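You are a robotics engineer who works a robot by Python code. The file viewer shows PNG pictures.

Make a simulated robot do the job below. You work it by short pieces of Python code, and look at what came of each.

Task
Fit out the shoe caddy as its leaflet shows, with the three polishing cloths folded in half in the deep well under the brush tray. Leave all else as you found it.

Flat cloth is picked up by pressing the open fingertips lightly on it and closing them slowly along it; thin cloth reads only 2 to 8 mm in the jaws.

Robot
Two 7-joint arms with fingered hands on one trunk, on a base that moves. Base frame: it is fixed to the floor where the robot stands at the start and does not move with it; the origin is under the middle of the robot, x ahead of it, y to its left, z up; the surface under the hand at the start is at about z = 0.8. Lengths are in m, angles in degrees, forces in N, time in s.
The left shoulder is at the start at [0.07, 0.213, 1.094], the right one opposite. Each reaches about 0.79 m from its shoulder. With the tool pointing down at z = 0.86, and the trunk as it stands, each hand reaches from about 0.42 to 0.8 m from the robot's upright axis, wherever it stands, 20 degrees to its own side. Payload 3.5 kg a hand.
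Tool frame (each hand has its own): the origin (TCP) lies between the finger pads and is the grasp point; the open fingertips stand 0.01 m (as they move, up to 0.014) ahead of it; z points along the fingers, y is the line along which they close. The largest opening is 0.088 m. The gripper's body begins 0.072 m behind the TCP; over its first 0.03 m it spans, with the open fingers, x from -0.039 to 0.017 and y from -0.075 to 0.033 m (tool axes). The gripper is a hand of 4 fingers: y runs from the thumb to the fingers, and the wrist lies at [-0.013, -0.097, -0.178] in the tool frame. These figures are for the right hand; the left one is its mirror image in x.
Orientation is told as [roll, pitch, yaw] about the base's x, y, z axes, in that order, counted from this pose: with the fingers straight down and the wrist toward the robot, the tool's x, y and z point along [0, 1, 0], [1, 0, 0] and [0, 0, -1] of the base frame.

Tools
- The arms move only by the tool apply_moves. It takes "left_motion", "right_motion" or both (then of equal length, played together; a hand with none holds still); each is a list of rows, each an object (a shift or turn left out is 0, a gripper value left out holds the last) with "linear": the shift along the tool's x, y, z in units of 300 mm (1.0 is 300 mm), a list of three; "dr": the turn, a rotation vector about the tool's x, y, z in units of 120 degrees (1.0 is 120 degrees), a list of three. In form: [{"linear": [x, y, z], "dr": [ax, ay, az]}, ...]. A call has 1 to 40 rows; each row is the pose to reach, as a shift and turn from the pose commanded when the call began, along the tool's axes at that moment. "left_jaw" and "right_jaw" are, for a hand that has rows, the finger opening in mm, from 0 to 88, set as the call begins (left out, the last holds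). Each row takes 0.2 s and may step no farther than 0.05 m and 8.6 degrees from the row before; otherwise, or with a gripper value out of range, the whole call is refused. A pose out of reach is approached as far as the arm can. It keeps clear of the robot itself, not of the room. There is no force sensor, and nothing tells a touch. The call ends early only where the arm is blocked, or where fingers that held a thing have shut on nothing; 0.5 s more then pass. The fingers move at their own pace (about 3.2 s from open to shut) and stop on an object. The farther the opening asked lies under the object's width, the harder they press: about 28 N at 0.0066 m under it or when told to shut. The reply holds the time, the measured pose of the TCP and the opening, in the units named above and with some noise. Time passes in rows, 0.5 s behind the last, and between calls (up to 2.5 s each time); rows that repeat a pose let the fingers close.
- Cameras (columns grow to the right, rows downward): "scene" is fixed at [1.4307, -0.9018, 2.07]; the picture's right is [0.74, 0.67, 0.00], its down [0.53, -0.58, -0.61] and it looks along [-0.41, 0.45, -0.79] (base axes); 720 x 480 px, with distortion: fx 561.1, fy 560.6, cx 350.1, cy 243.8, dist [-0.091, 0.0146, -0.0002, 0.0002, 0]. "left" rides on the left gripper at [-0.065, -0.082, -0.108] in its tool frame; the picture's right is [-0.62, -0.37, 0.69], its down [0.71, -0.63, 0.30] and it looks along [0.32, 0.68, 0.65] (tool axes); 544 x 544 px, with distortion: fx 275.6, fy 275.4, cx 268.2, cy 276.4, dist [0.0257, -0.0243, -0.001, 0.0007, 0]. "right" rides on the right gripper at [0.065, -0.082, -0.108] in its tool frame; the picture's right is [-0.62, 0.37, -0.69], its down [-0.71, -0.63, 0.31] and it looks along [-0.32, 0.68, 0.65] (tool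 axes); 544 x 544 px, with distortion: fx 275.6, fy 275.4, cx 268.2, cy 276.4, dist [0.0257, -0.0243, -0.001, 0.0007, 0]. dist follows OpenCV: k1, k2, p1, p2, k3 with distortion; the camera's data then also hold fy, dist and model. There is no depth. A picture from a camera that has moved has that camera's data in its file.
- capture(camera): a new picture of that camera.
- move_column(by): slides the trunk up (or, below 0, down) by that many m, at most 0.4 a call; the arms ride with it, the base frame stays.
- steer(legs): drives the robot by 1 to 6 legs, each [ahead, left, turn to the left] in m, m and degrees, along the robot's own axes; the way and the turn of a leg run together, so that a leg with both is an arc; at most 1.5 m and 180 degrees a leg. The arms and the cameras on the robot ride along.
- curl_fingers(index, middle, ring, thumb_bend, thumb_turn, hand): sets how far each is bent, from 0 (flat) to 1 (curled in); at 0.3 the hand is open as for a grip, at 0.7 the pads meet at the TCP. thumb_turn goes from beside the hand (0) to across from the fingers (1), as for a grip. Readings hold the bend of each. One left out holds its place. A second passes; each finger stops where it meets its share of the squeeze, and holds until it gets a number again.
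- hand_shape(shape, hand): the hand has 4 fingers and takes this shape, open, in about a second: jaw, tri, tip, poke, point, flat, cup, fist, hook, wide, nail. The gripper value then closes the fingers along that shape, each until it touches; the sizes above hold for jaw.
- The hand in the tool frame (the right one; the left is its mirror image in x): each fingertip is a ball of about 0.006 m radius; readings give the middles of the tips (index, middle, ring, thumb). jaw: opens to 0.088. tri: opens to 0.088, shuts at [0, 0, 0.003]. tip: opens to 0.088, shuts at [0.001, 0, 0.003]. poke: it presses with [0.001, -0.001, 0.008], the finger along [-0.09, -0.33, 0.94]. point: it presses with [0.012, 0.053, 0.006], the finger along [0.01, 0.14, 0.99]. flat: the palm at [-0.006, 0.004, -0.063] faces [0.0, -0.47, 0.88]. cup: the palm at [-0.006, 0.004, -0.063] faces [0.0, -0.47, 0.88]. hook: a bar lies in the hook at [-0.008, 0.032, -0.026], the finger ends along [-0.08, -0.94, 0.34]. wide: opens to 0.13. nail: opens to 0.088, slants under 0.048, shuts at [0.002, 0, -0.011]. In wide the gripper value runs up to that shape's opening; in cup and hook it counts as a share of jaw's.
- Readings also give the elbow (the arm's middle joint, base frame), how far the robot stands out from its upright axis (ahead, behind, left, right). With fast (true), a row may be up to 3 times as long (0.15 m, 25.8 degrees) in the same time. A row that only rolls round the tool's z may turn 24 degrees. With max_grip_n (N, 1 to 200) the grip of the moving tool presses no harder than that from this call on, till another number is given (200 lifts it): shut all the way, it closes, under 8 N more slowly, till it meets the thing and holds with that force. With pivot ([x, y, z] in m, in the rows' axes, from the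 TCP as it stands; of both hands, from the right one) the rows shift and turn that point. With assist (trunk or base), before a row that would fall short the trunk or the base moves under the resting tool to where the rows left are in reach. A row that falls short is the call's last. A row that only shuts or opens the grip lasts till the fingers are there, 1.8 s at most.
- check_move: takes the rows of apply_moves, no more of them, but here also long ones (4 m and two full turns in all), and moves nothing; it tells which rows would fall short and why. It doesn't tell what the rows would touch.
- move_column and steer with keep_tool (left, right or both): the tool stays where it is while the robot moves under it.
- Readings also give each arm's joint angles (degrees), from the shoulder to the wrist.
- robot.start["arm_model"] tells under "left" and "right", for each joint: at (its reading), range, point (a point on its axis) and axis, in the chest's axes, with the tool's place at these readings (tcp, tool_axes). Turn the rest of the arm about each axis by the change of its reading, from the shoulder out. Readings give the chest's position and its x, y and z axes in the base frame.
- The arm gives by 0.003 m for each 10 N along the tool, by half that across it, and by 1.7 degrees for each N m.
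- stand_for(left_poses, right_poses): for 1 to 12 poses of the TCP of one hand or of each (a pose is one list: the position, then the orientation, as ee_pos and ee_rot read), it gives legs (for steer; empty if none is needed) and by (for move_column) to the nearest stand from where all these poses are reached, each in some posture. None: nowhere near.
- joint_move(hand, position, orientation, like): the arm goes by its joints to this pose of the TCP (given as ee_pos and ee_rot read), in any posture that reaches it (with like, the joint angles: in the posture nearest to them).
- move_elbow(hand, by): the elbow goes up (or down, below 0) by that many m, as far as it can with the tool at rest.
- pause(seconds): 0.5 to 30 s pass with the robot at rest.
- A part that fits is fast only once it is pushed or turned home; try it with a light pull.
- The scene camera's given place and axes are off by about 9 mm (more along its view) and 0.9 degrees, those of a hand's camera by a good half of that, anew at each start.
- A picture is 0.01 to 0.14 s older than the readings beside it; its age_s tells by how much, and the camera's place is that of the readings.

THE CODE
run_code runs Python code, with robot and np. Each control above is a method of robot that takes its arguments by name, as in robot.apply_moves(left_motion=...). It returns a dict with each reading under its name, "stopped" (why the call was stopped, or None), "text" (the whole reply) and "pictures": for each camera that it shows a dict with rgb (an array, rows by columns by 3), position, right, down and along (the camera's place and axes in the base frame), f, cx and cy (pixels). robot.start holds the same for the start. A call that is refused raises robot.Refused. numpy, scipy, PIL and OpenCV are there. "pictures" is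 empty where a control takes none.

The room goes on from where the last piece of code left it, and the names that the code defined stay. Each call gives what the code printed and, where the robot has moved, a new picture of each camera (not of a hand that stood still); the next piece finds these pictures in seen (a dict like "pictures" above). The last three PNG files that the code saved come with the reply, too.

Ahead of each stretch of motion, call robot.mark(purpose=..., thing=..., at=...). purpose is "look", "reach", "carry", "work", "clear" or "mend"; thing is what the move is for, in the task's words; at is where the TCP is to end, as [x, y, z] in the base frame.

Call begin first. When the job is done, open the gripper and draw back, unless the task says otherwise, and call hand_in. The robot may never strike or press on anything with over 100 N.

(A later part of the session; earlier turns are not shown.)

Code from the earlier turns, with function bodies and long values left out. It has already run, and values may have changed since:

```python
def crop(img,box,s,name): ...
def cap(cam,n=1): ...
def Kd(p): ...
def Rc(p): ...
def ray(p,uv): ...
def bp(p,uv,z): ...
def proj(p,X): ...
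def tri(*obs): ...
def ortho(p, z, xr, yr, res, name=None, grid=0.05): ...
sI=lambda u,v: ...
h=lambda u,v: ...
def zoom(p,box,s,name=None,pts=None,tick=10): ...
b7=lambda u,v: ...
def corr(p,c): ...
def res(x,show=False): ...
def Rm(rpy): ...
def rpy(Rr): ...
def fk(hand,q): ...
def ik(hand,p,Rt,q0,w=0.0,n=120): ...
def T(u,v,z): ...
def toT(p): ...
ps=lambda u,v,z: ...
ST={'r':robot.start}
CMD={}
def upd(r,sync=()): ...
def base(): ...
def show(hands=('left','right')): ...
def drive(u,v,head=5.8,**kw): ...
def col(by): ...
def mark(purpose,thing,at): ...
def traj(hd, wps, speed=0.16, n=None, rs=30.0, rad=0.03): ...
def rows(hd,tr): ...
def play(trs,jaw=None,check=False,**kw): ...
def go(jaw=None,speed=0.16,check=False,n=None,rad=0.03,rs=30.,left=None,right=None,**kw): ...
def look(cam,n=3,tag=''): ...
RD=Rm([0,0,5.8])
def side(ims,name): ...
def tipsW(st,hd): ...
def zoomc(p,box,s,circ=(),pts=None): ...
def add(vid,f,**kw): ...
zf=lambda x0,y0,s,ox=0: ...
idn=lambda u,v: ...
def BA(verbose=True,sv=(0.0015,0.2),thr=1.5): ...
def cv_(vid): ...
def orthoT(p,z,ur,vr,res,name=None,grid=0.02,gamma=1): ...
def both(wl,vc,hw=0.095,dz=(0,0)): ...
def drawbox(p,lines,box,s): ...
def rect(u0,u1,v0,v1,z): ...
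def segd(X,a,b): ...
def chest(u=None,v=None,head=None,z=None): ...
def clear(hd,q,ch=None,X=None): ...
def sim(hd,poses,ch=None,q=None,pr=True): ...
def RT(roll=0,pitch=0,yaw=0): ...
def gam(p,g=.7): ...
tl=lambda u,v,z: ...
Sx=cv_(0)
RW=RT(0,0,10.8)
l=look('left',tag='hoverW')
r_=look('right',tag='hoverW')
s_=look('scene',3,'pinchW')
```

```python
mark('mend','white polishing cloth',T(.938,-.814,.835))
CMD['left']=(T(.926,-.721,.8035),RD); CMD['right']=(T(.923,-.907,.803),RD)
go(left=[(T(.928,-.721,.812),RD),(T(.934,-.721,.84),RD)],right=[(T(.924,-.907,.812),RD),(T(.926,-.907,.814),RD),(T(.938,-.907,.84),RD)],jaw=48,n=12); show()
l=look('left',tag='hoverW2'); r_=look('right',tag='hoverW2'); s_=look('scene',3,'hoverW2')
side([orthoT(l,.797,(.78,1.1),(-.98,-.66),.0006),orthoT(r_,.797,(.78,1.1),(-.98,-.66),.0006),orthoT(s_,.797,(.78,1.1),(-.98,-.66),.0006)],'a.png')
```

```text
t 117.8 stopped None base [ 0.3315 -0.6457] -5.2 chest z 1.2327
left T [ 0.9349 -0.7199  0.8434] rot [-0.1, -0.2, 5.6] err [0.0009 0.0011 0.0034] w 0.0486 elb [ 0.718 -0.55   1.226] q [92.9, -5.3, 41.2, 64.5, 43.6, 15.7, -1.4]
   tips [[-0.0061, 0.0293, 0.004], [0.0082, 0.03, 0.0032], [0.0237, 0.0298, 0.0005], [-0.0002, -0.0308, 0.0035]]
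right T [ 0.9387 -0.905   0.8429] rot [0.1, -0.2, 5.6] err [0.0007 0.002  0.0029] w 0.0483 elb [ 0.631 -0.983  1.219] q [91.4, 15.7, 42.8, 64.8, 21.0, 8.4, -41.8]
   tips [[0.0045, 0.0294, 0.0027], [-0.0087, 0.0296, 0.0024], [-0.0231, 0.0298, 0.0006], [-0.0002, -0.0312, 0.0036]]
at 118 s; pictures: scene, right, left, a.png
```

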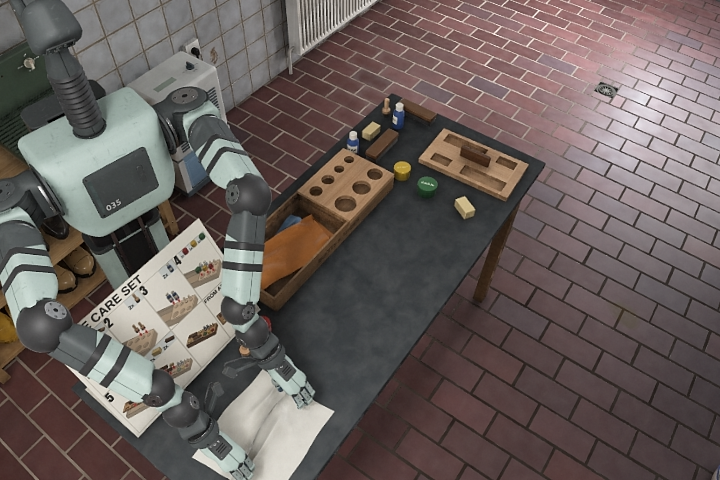

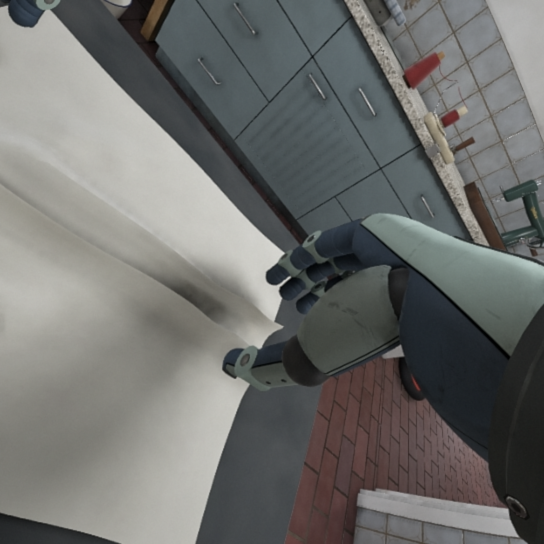

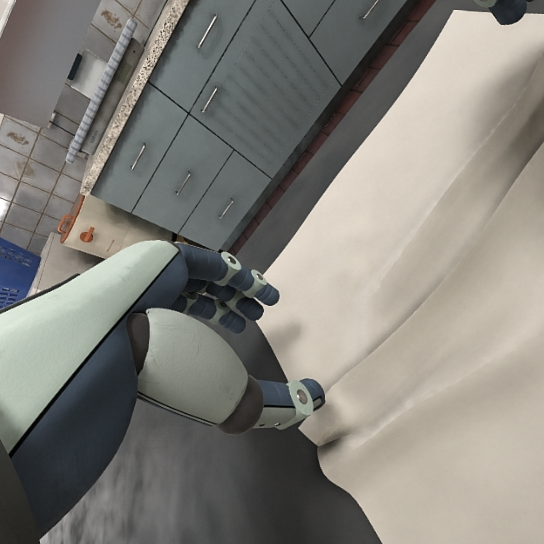

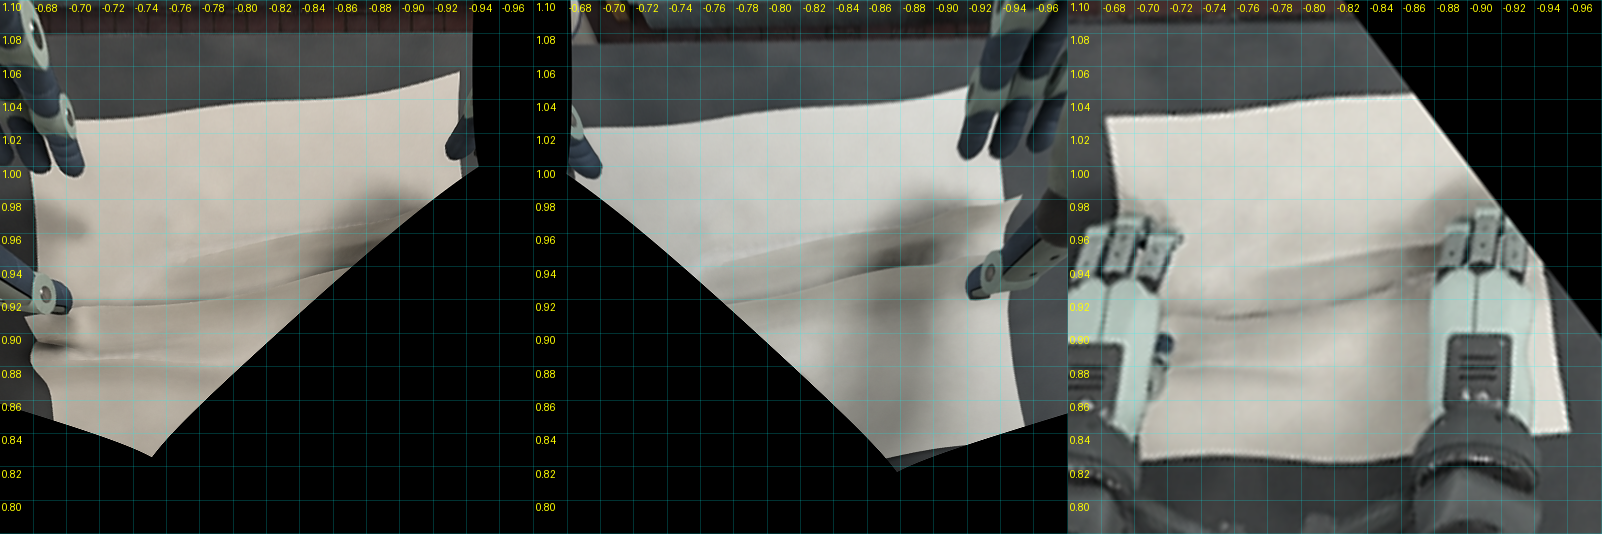

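```python
upd(ST['r'],('left','right'))
mark('mend','white polishing cloth',T(.947,-.903,.809))
go(right=[(T(.947,-.903,.832),RD),(T(.947,-.903,.8085),RD)],jaw=8,n=9); show(('right',))
go(right=[(T(.935,-.903,.8075),RD)],jaw=80,n=13); show(('right',))
l=look('left',tag='hoverW3'); r_=look('right',tag='hoverW3'); s_=look('scene',3,'hoverW3')
side([orthoT(l,.797,(.78,1.1),(-.98,-.66),.0006),orthoT(r_,.797,(.78,1.1),(-.98,-.66),.0006),orthoT(s_,.797,(.78,1.1),(-.98,-.66),.0006)],'a.png')
```

```text
t 120.0 stopped None base [ 0.3315 -0.6457] -5.1 chest z 1.2327
right T [ 0.9471 -0.9027  0.8093] rot [0.1, -0.3, 5.6] err [0.0001 0.0003 0.0008] w 0.0088 elb [ 0.635 -0.963  1.186] q [85.1, 11.8, 41.8, 54.8, 18.1, 5.7, -42.6]
   tips [[0.0047, 0.0104, 0.0029], [-0.0092, 0.0098, 0.003], [-0.0229, 0.0101, -0.0004], [0.0005, -0.0098, 0.0017]]
t 124.0 stopped None base [ 0.3315 -0.6457] -5.2 chest z 1.2327
right T [ 0.9352 -0.9032  0.8075] rot [0.1, -0.3, 5.5] err [ 0.0002 -0.0002  0.    ] w 0.0806 elb [ 0.632 -0.973  1.192] q [86.2, 13.7, 41.4, 59.8, 17.7, 8.7, -42.2]
   tips [[0.0053, 0.0458, 0.0033], [-0.0085, 0.046, 0.0036], [-0.0243, 0.0449, -0.0005], [-0.0008, -0.0457, 0.0034]]
at 124 s; pictures: scene, right, a.png
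```

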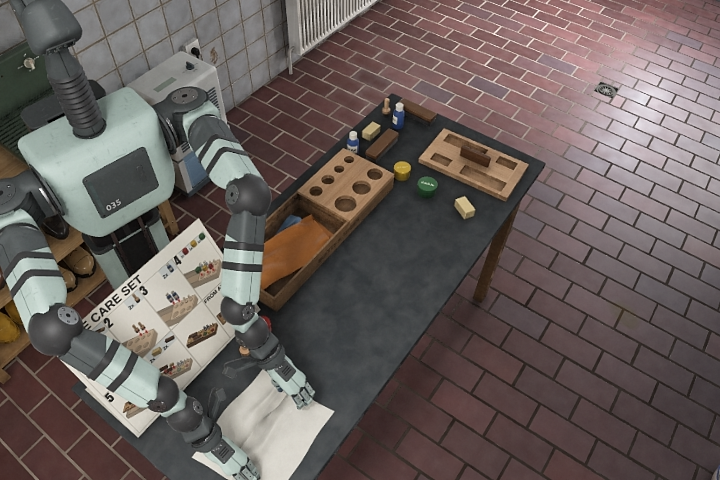

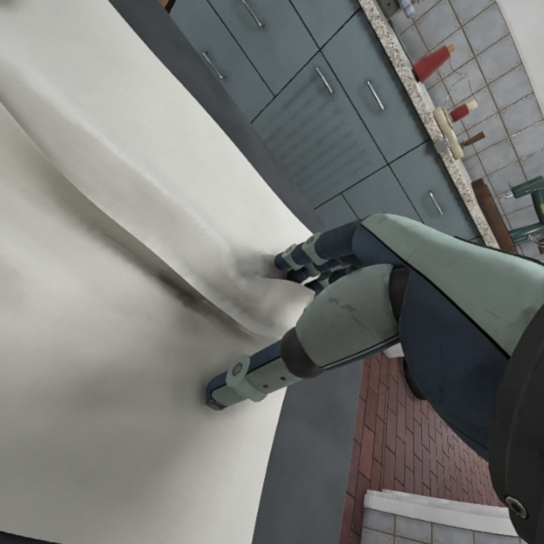

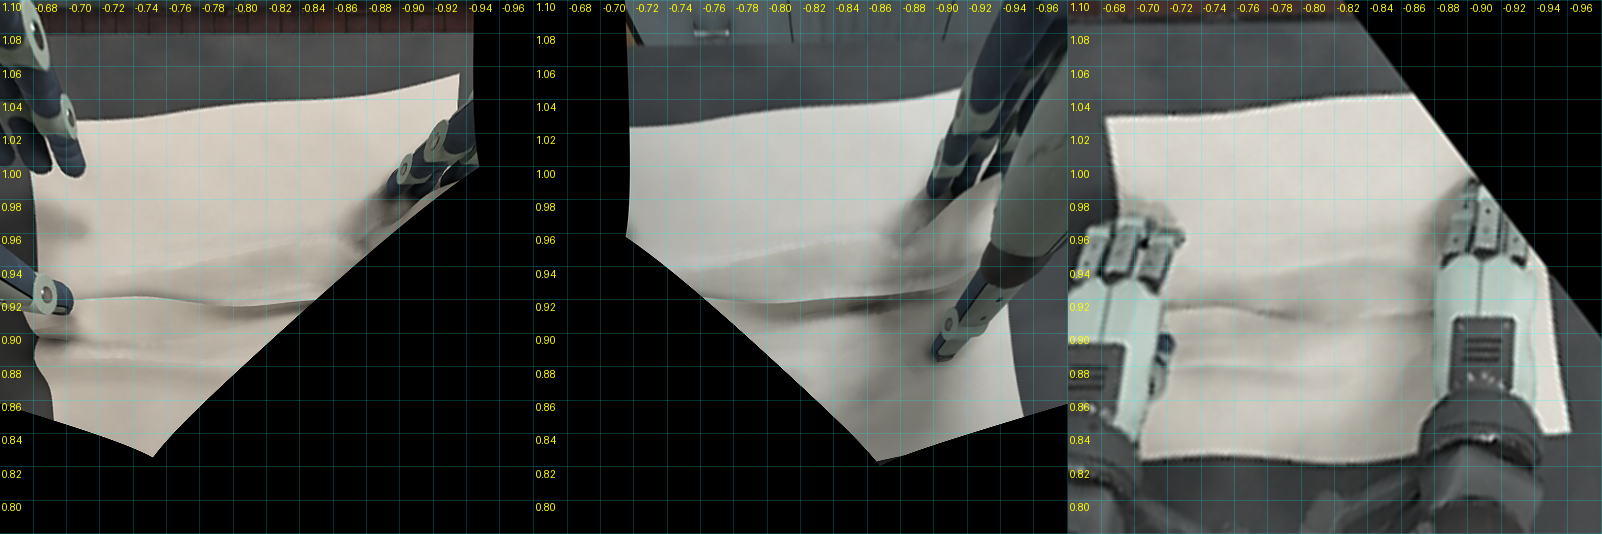

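```python
th=np.array(ST['r']['right_fingertips'])[3]; print(toT(tipsW(ST['r'],'right')))
RQ=RT(0,-13,0); tq=lambda u,z:T(u,-.903,z)-RQ@th
sim('right',[(tq(.889,.8005),RQ),(tq(.85,.8005),RQ)])
go(right=[(tq(.888,.8008),RQ),(tq(.851,.8008),RQ)],speed=0.04,rad=0.005); show(('right',)); print(toT(tipsW(ST['r'],'right')))
l=look('left',tag='hoverW4'); r_=look('right',tag='hoverW4'); s_=look('scene',3,'hoverW4')
side([orthoT(l,.797,(.76,1.08),(-.98,-.66),.0006),orthoT(r_,.797,(.76,1.08),(-.98,-.66),.0006),orthoT(s_,.797,(.76,1.08),(-.98,-.66),.0006)],'a.png')
```

```text
[[ 0.9811 -0.8982  0.8044]
 [ 0.9812 -0.912   0.8041]
 [ 0.98   -0.9278  0.8082]
 [ 0.8895 -0.9038  0.8039]]
right [ 0.933 -0.902  0.814] e 0.0 [ 86.  19.  39.  70.   4.  26. -46.] elb [ 0.62 -1.    1.19] clr [0.086 0.089 0.115 0.119 0.146]
right [ 0.894 -0.902  0.814] e 0.0 [ 88.  23.  37.  82.   1.  33. -48.] elb [ 0.61 -1.02  1.2 ] clr [0.095 0.08  0.084 0.086 0.112]
t 126.1 stopped None base [ 0.3315 -0.6457] -5.2 chest z 1.2322
right T [ 0.8957 -0.9023  0.8165] rot [0.0, -13.1, 5.7] err [ 0.0009 -0.0001  0.0021] w 0.0789 elb [ 0.61  -1.021  1.203] q [88.6, 23.6, 37.6, 82.9, 1.9, 33.4, -48.4]
   tips [[0.0053, 0.0458, 0.0033], [-0.0085, 0.046, 0.0036], [-0.0243, 0.0449, -0.0005], [0.0, -0.0469, 0.002]]
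[[ 0.9411 -0.8971  0.8237]
 [ 0.9413 -0.9109  0.8234]
 [ 0.9393 -0.9267  0.8272]
 [ 0.8505 -0.9023  0.8039]]
at 126 s; pictures: scene, right, a.png
```

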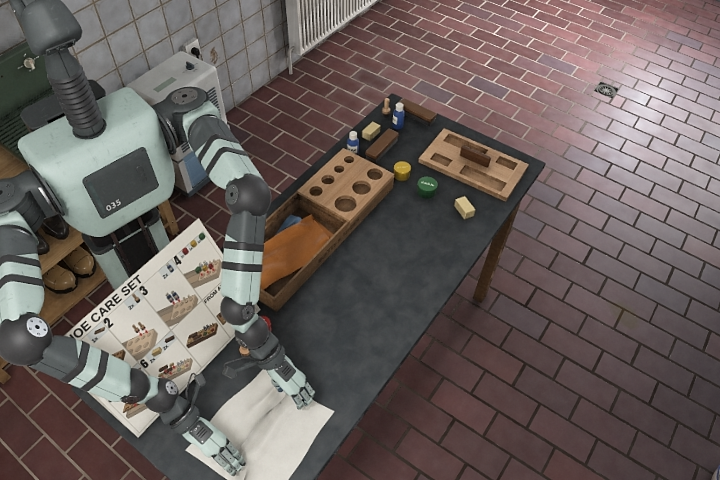

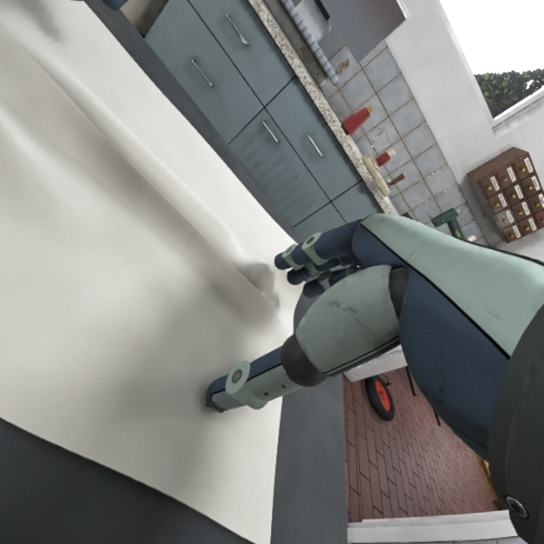

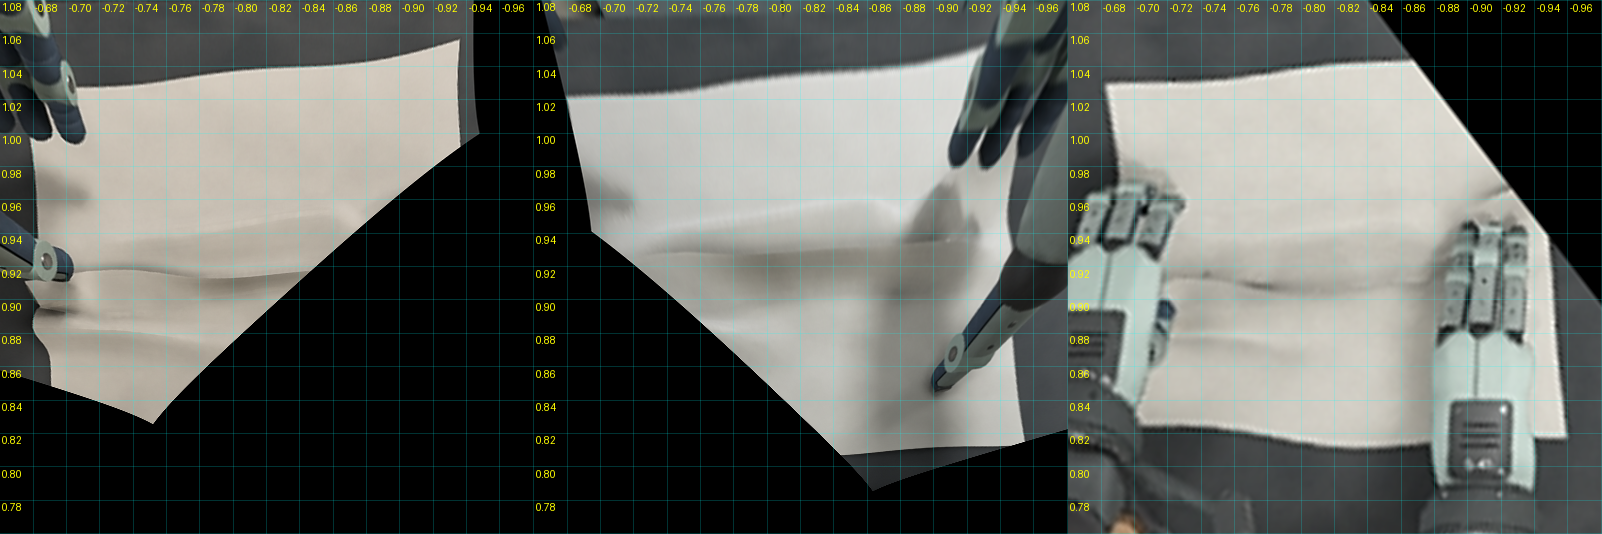

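```python
RW=RT(0,0.3,0)
go(left=[(T(.922,-.718,.83),RW)],right=[(tq(.853,.818),RQ),(T(.931,-.902,.83),RW)],jaw={'left':40,'right':50},n=8); show()
mark('work','white polishing cloth',T(.926,-.81,.805))
go(left=[(T(.921,-.718,.8042),RW)],right=[(T(.931,-.902,.8035),RW)],speed=0.035); show()
go(left=[(T(.921,-.718,.8042),RW)],right=[(T(.931,-.902,.8035),RW)],jaw=0,n=3); show()
s_=look('scene',3,'pinchW2'); orthoT(s_,0.797,(0.75,1.1),(-1,-0.65),0.0005,'a.png')
```

```text
t 128.8 stopped None base [ 0.3315 -0.6457] -5.2 chest z 1.2322
left T [ 0.9218 -0.7185  0.8303] rot [0.1, 0.5, 5.6] err [-0.0002 -0.0005  0.0003] w 0.0401 elb [ 0.717 -0.55   1.22 ] q [91.9, -5.4, 41.0, 66.2, 43.8, 17.1, -0.1]
   tips [[-0.0051, 0.0265, 0.0026], [0.0098, 0.0258, 0.0036], [0.023, 0.0268, -0.0005], [0.0008, -0.0276, 0.002]]
right T [ 0.9312 -0.9032  0.8299] rot [0.0, 0.2, 5.8] err [ 0.0002 -0.0012 -0.0001] w 0.052 elb [ 0.631 -0.983  1.212] q [90.3, 15.7, 42.3, 65.3, 20.2, 9.4, -41.9]
   tips [[0.005, 0.032, 0.0042], [-0.0086, 0.0315, 0.0025], [-0.023, 0.0314, 0.0006], [-0.0002, -0.0321, 0.0029]]
t 130.3 stopped None base [ 0.3314 -0.6457] -5.2 chest z 1.2325
left T [ 0.9216 -0.7188  0.808 ] rot [-0.1, 0.1, 5.7] err [ 0.0006 -0.0008  0.0038] w 0.0405 elb [ 0.714 -0.556  1.2  ] q [87.9, -6.7, 39.2, 61.6, 41.5, 17.4, -1.1]
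   tips [[-0.0051, 0.0265, 0.0026], [0.0089, 0.0248, 0.0029], [0.023, 0.0268, -0.0005], [0.0008, -0.0276, 0.002]]
right T [ 0.9307 -0.9023  0.8071] rot [0.0, 0.0, 5.8] err [-0.0003 -0.0003  0.0036] w 0.0519 elb [ 0.632 -0.974  1.192] q [86.3, 13.9, 41.5, 60.4, 17.8, 8.8, -42.4]
   tips [[0.005, 0.032, 0.0042], [-0.0086, 0.0315, 0.0025], [-0.023, 0.0314, 0.0006], [-0.0002, -0.0321, 0.0029]]
STOPPED stopped in row 3 (right hand): the held thing left the tool; the commanded pose is now the measured one clock: 133.9
left_ee_pos: [0.9915, -0.6232, 0.8089]
left_ee_rot: [-0.2, -0.1, 5.7]
left_grip_width: 0.0
left_shape: jaw
left_bend: [0.71, 0.71, 0.72, 0.69, 1.0]
left_fingertips: [[-0.005, 0.0021, 0.0031], [0.0086, 0.0004, 0.0043], [0.0229, -0.002, 0.001], [-0.0011, -0.0024, 0.0002]]
left_joint angle
t 133.9 stopped stopped in row 3 (right hand): the held thing left the tool; the commanded pose is now the measured one base [ 0.3316 -0.6456] -5.1 chest z 1.2324
left T [ 0.9234 -0.7202  0.8089] rot [-0.2, -0.1, 5.7] err [0. 0. 0.] w 0.0 elb [ 0.713 -0.557  1.201] q [88.2, -6.8, 39.3, 61.8, 41.6, 17.6, -1.0]
   tips [[-0.005, 0.0021, 0.0031], [0.0086, 0.0004, 0.0043], [0.0229, -0.002, 0.001], [-0.0011, -0.0024, 0.0002]]
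right T [ 0.9328 -0.9025  0.8078] rot [-0.1, -0.1, 5.8] err [0. 0. 0.] w 0.0 elb [ 0.632 -0.974  1.193] q [86.5, 13.9, 41.5, 60.5, 17.9, 8.9, -42.4]
   tips [[0.0052, 0.0018, 0.0025], [-0.0094, 0.0139, 0.0045], [-0.0228, 0.0013, 0.0], [-0.0024, 0.001, 0.0016]]
at 134 s; pictures: scene, right, left, a.png
```

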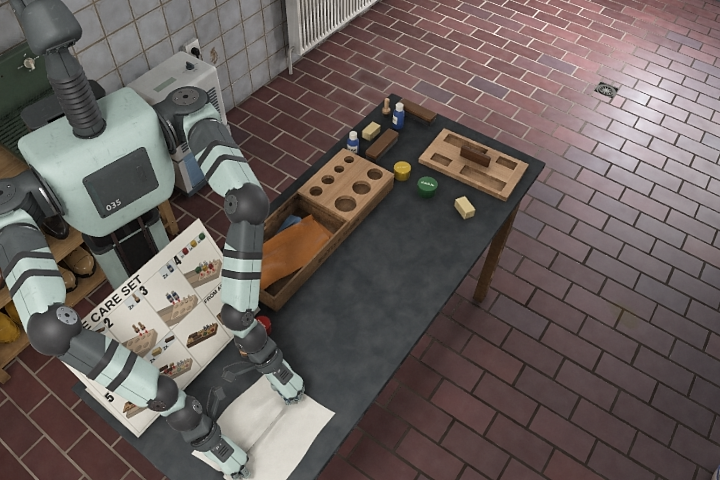

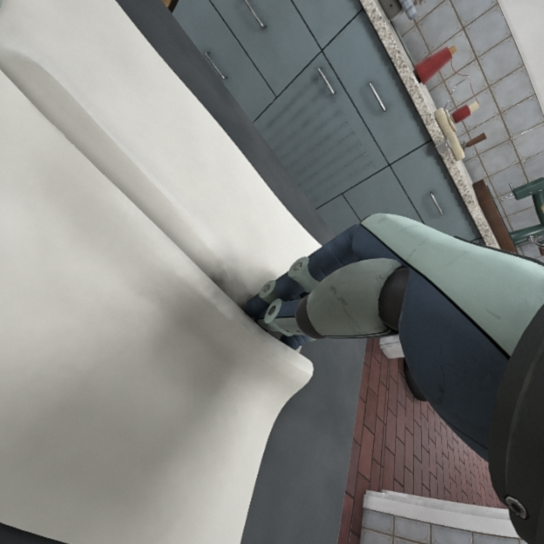

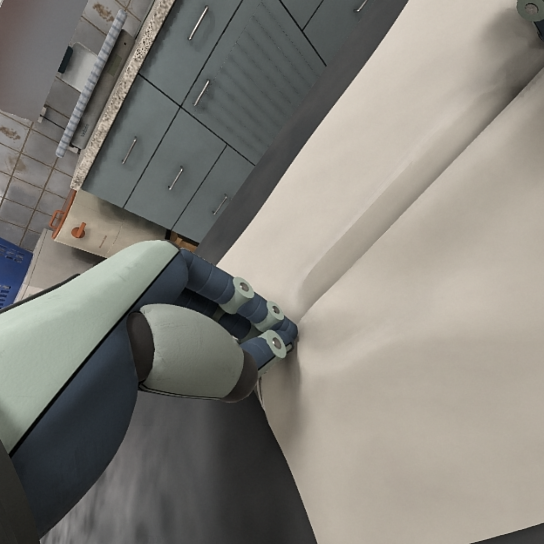

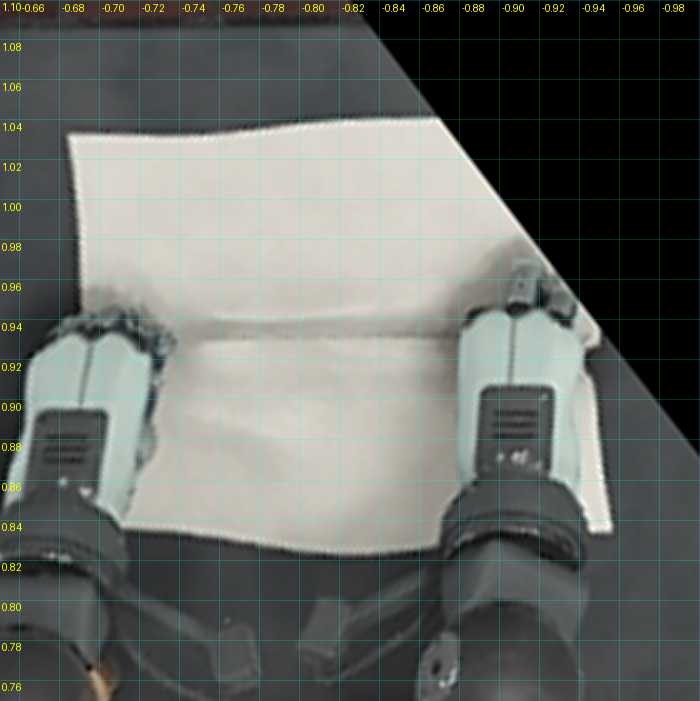

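```python
mark('mend','white polishing cloth',T(.926,-.81,.835))
CMD['left']=(T(.922,-.719,.808),RW); CMD['right']=(T(.932,-.902,.807),RW)
go(left=[(T(.922,-.719,.832),RW)],right=[(T(.932,-.902,.838),RW)],n=4); show()
l=look('left',tag='W5'); r_=look('right',tag='W5'); s_=look('scene',3,'W5')
side([orthoT(l,.797,(.76,1.08),(-.98,-.66),.0006),orthoT(r_,.797,(.76,1.08),(-.98,-.66),.0006),orthoT(s_,.797,(.76,1.08),(-.98,-.66),.0006)],'a.png')
side([zoom(l,(200,200,450,480),3),zoom(r_,(100,200,350,480),3)],'b.png')
```

```text
t 135.6 stopped None base [ 0.3314 -0.6457] -5.2 chest z 1.2324
left T [ 0.9228 -0.7201  0.8317] rot [-0.2, 0.0, 5.7] err [ 0.0008 -0.0011 -0.0003] w 0.0 elb [ 0.717 -0.551  1.221] q [92.1, -5.6, 40.7, 66.3, 43.6, 17.5, 0.4]
   tips [[-0.005, 0.0021, 0.0031], [0.0097, 0.0006, 0.004], [0.0229, -0.002, 0.001], [-0.0003, -0.0007, 0.0]]
right T [ 0.9307 -0.903   0.8367] rot [0.0, 0.2, 5.8] err [-0.0013 -0.001  -0.0013] w 0.0009 elb [ 0.631 -0.983  1.219] q [91.6, 15.8, 41.7, 66.5, 20.5, 9.3, -41.1]
   tips [[0.0045, -0.0039, 0.0011], [-0.0103, 0.0123, 0.0032], [-0.0225, 0.003, -0.0003], [-0.0024, 0.0065, -0.0019]]
at 136 s; pictures: scene, right, left, a.png, b.png
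```

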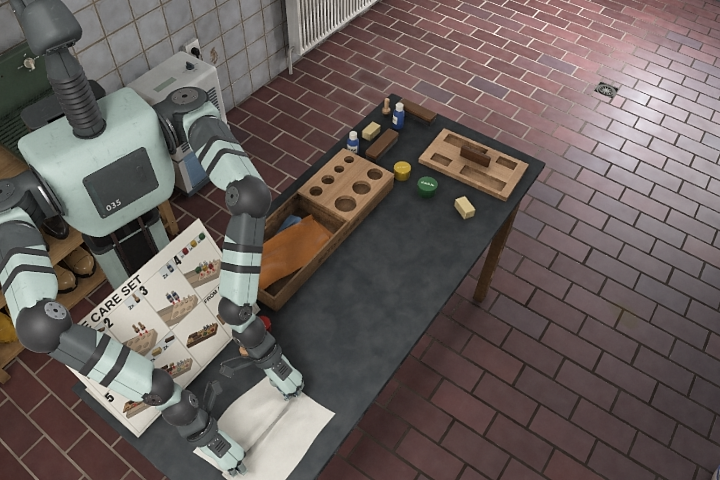

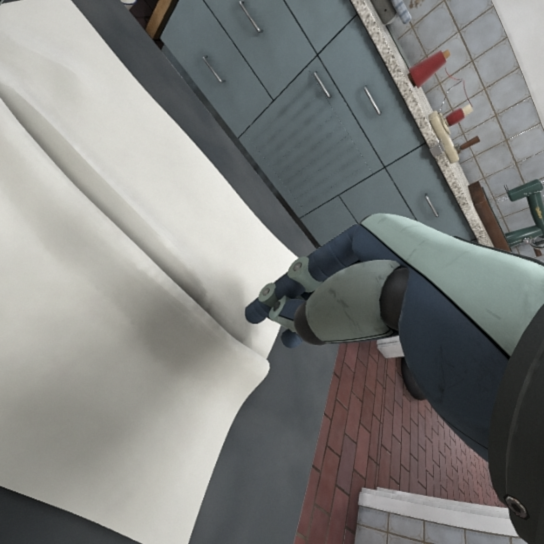

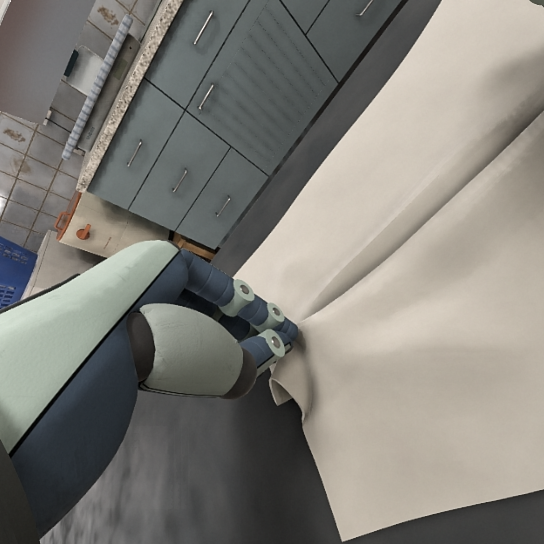

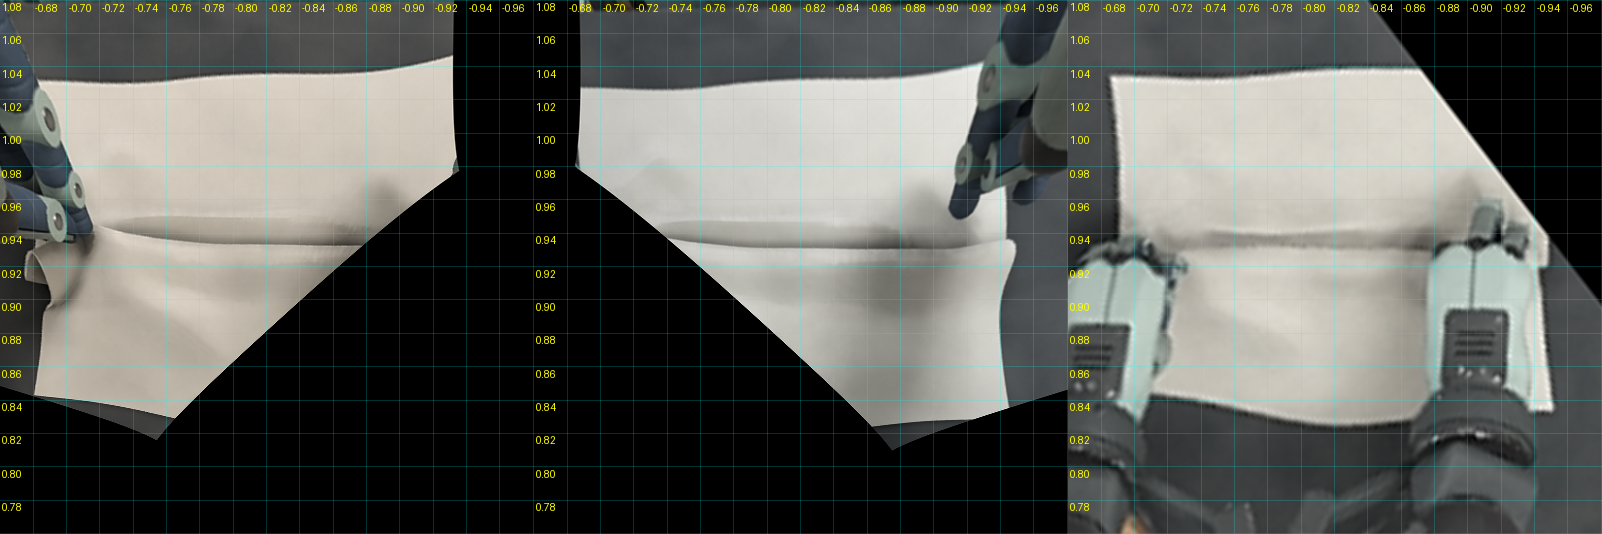

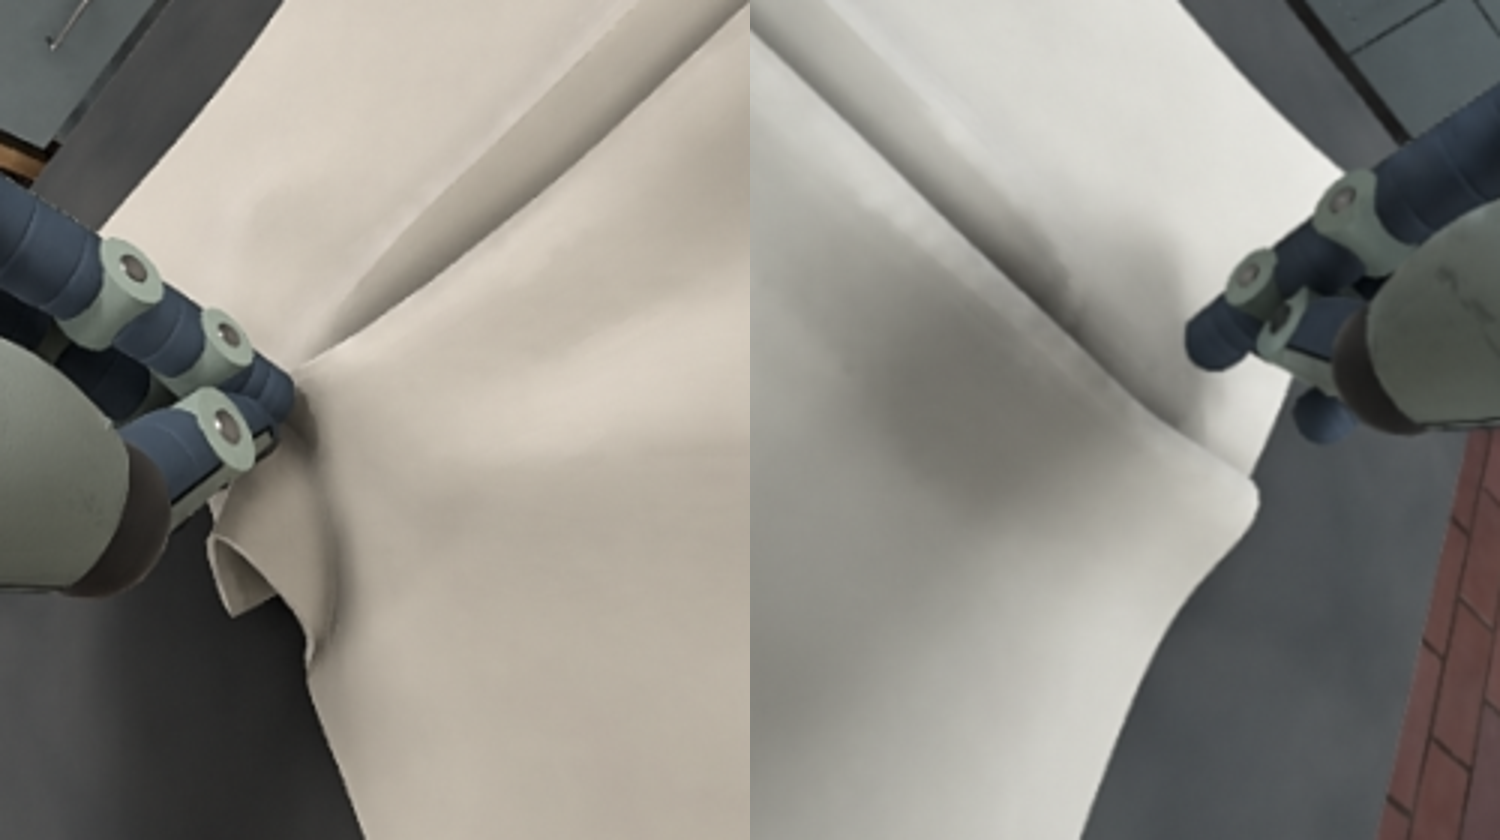

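```python
RW=RT(0,0,0)
go(left=[(T(.923,-.719,.842),RW),(T(.932,-.719,.845),RW)],right=[(T(.936,-.900,.845),RW)],jaw={'right':60},n=4); show()
l=look('left',tag='W6'); s_=look('scene',3,'W6')
side([zoom(l,(200,200,450,480),3),orthoT(s_,.797,(.76,1.08),(-.98,-.66),.0005)],'b.png')
```

```text
t 136.9 stopped None base [ 0.3315 -0.6457] -5.2 chest z 1.2323
left T [ 0.9324 -0.7196  0.8452] rot [-0.2, 0.0, 5.7] err [ 0.0004 -0.0006  0.0002] w 0.0 elb [ 0.718 -0.55   1.229] q [93.6, -5.3, 40.9, 65.7, 43.7, 15.6, -0.5]
   tips [[-0.005, 0.0021, 0.0031], [0.0097, 0.0006, 0.004], [0.0229, -0.002, 0.001], [-0.0003, -0.0007, 0.0]]
right T [ 0.9351 -0.901   0.8439] rot [-0.1, -0.4, 5.8] err [-0.0009 -0.001  -0.0011] w 0.0604 elb [ 0.631 -0.983  1.223] q [92.3, 15.6, 41.9, 66.8, 20.7, 9.5, -40.9]
   tips [[0.0053, 0.0357, 0.0033], [-0.0104, 0.036, 0.0036], [-0.0225, 0.037, -0.0004], [0.0003, -0.0369, 0.0025]]
at 137 s; pictures: scene, right, left, b.png
```

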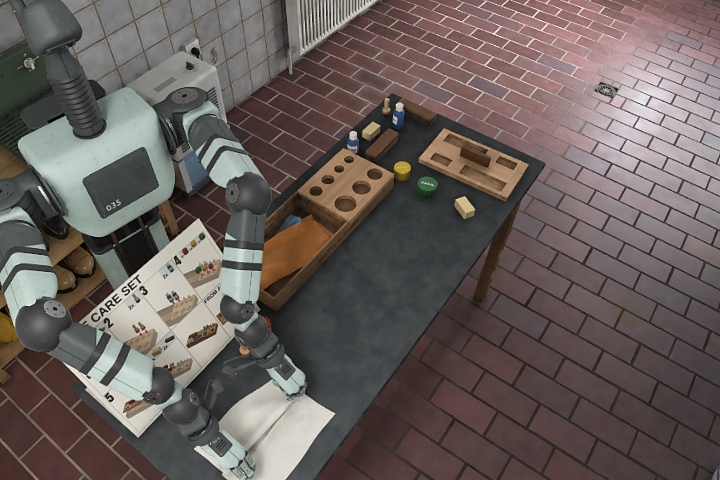

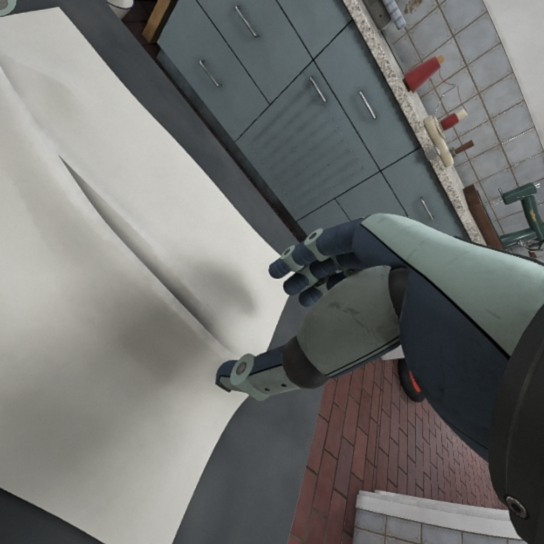

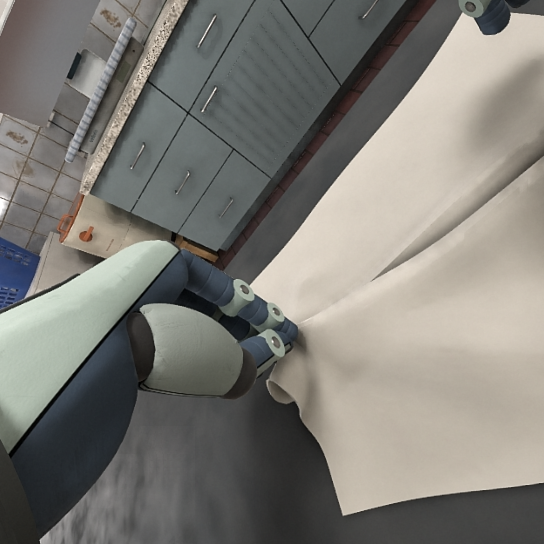

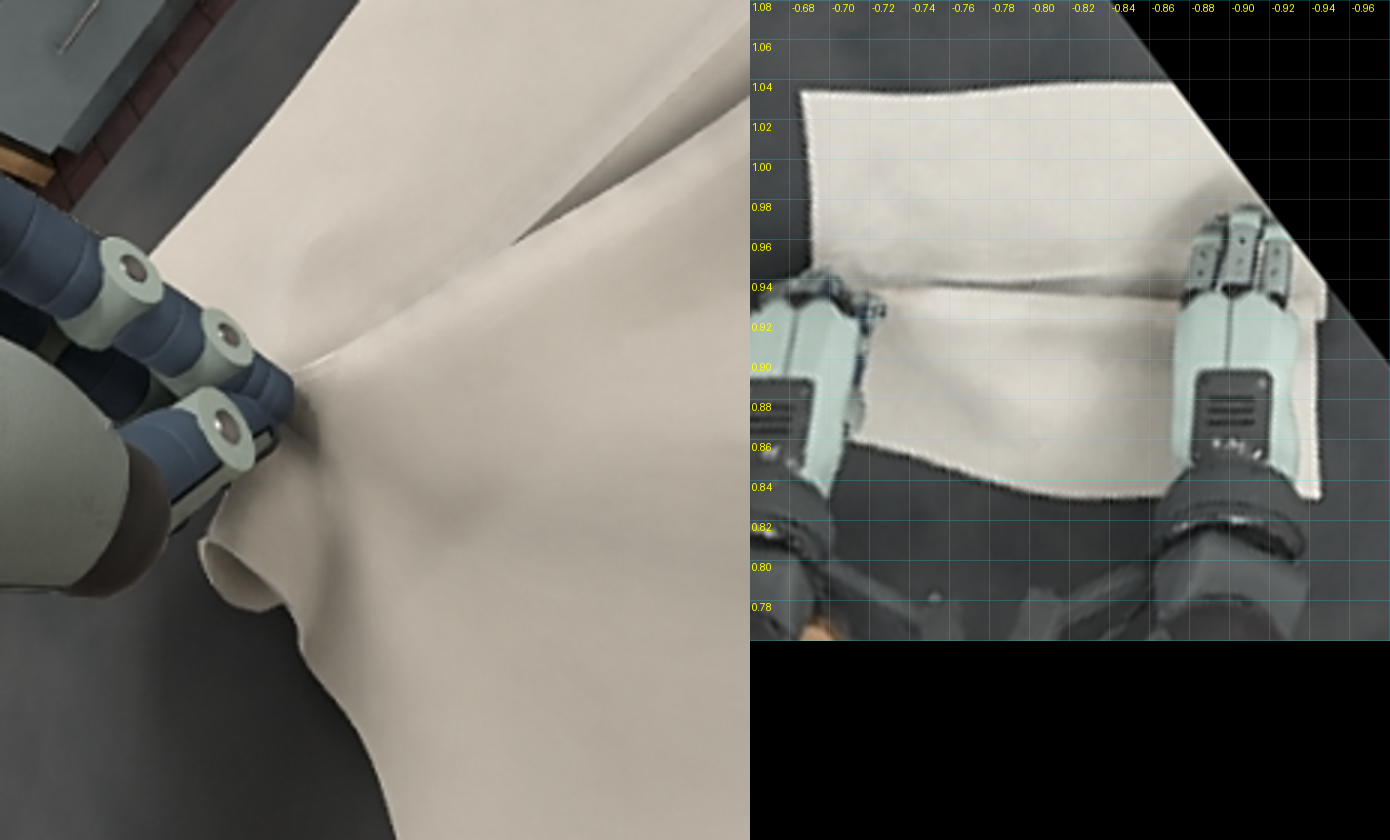

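```python
RQ=RT(0,-14,0); thl=np.array([0,-0.048,0.002]); tq=lambda u,z:T(u,-.724,z)-RQ@thl
sim('left',[(tq(.868,.8005),RQ),(tq(.828,.8005),RQ)])
mark('mend','white polishing cloth',tq(.828,.8008))
go(left=[(T(.928,-.721,.846),RT(0,-5,0)),(tq(.876,.835),RQ)],jaw={'left':84},n=12); show(('left',))
l=look('left',tag='W7'); s_=look('scene',3,'W7')
side([orthoT(l,.797,(.76,1.08),(-.98,-.66),.0005),orthoT(s_,.797,(.76,1.08),(-.98,-.66),.0005)],'b.png')
```

```text
left [ 0.914 -0.724  0.814] e 0.0 [ 87. -10.  37.  69.  46.  37.   9.] elb [ 0.71 -0.57  1.19] clr [0.115 0.118 0.099 0.101 0.13 ]
left [ 0.874 -0.724  0.814] e 0.0 [ 87. -10.  40.  77.  54.  43.  17.] elb [ 0.71 -0.57  1.2 ] clr [0.115 0.088 0.065 0.067 0.096]
t 139.6 stopped None base [ 0.3315 -0.6457] -5.2 chest z 1.2323
left T [ 0.9225 -0.7245  0.8484] rot [-0.2, -14.4, 5.5] err [ 0.0004 -0.0005 -0.0002] w 0.0816 elb [ 0.713 -0.564  1.224] q [92.8, -8.2, 38.9, 74.2, 48.4, 36.0, 10.6]
   tips [[-0.0043, 0.0462, 0.0042], [0.0089, 0.0483, 0.0036], [0.0236, 0.0476, -0.0002], [-0.0001, -0.0482, 0.0019]]
at 140 s; pictures: scene, left, b.png
```

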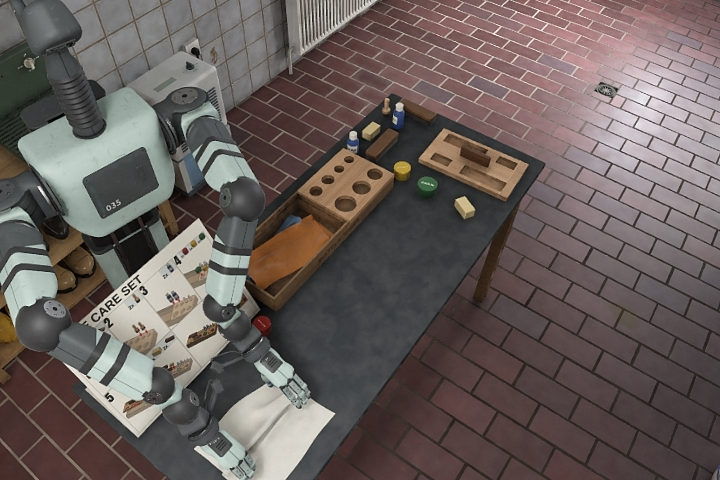

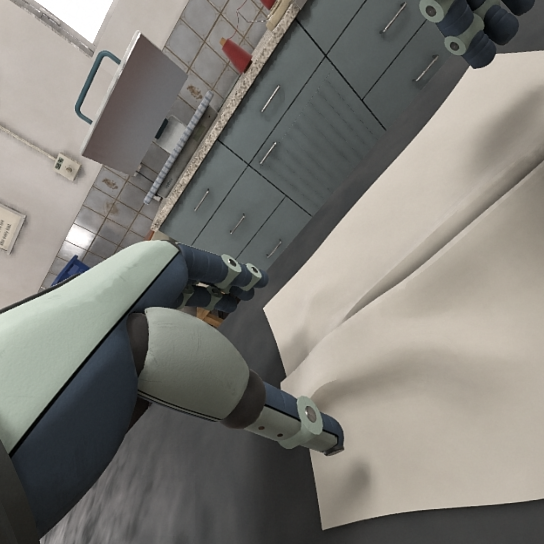

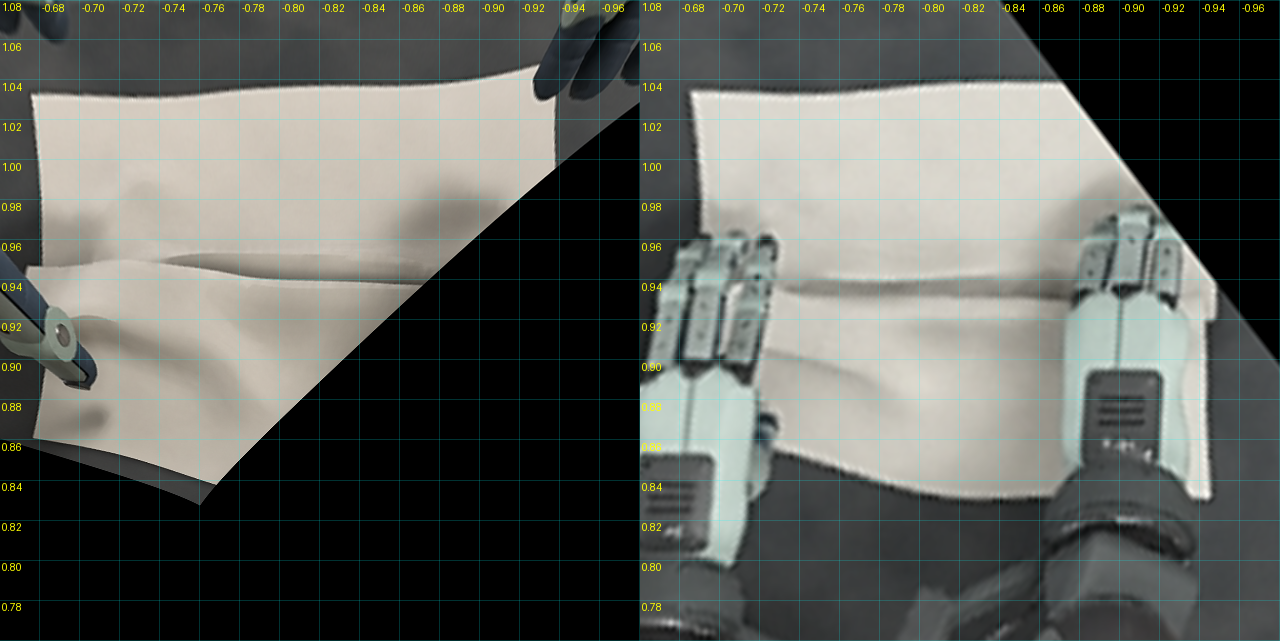

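```python
go(left=[(tq(.878,.8005),RQ),(tq(.826,.8005),RQ)],speed=0.04,rad=0.004); show(('left',)); print(toT(tipsW(ST['r'],'left')))
l=look('left',tag='W8'); r_=look('right',tag='W8'); s_=look('scene',3,'W8')
side([orthoT(l,.797,(.76,1.08),(-.98,-.66),.0006),orthoT(r_,.797,(.76,1.08),(-.98,-.66),.0006),orthoT(s_,.797,(.76,1.08),(-.98,-.66),.0006)],'a.png')
```

```text
t 142.9 stopped None base [ 0.3314 -0.6457] -5.2 chest z 1.2322
left T [ 0.8751 -0.7245  0.8168] rot [-0.3, -14.2, 5.6] err [ 0.003  -0.0005  0.0027] w 0.084 elb [ 0.707 -0.572  1.2  ] q [88.1, -10.0, 39.8, 78.2, 54.1, 42.7, 17.8]
   tips [[-0.0047, 0.0464, 0.0032], [0.0089, 0.0483, 0.0036], [0.0236, 0.0476, -0.0002], [-0.0022, -0.0531, 0.0009]]
[[ 0.9208 -0.7294  0.8251]
 [ 0.9228 -0.7158  0.8251]
 [ 0.9213 -0.7011  0.8286]
 [ 0.8238 -0.7266  0.8029]]
at 143 s; pictures: scene, left, a.png
```

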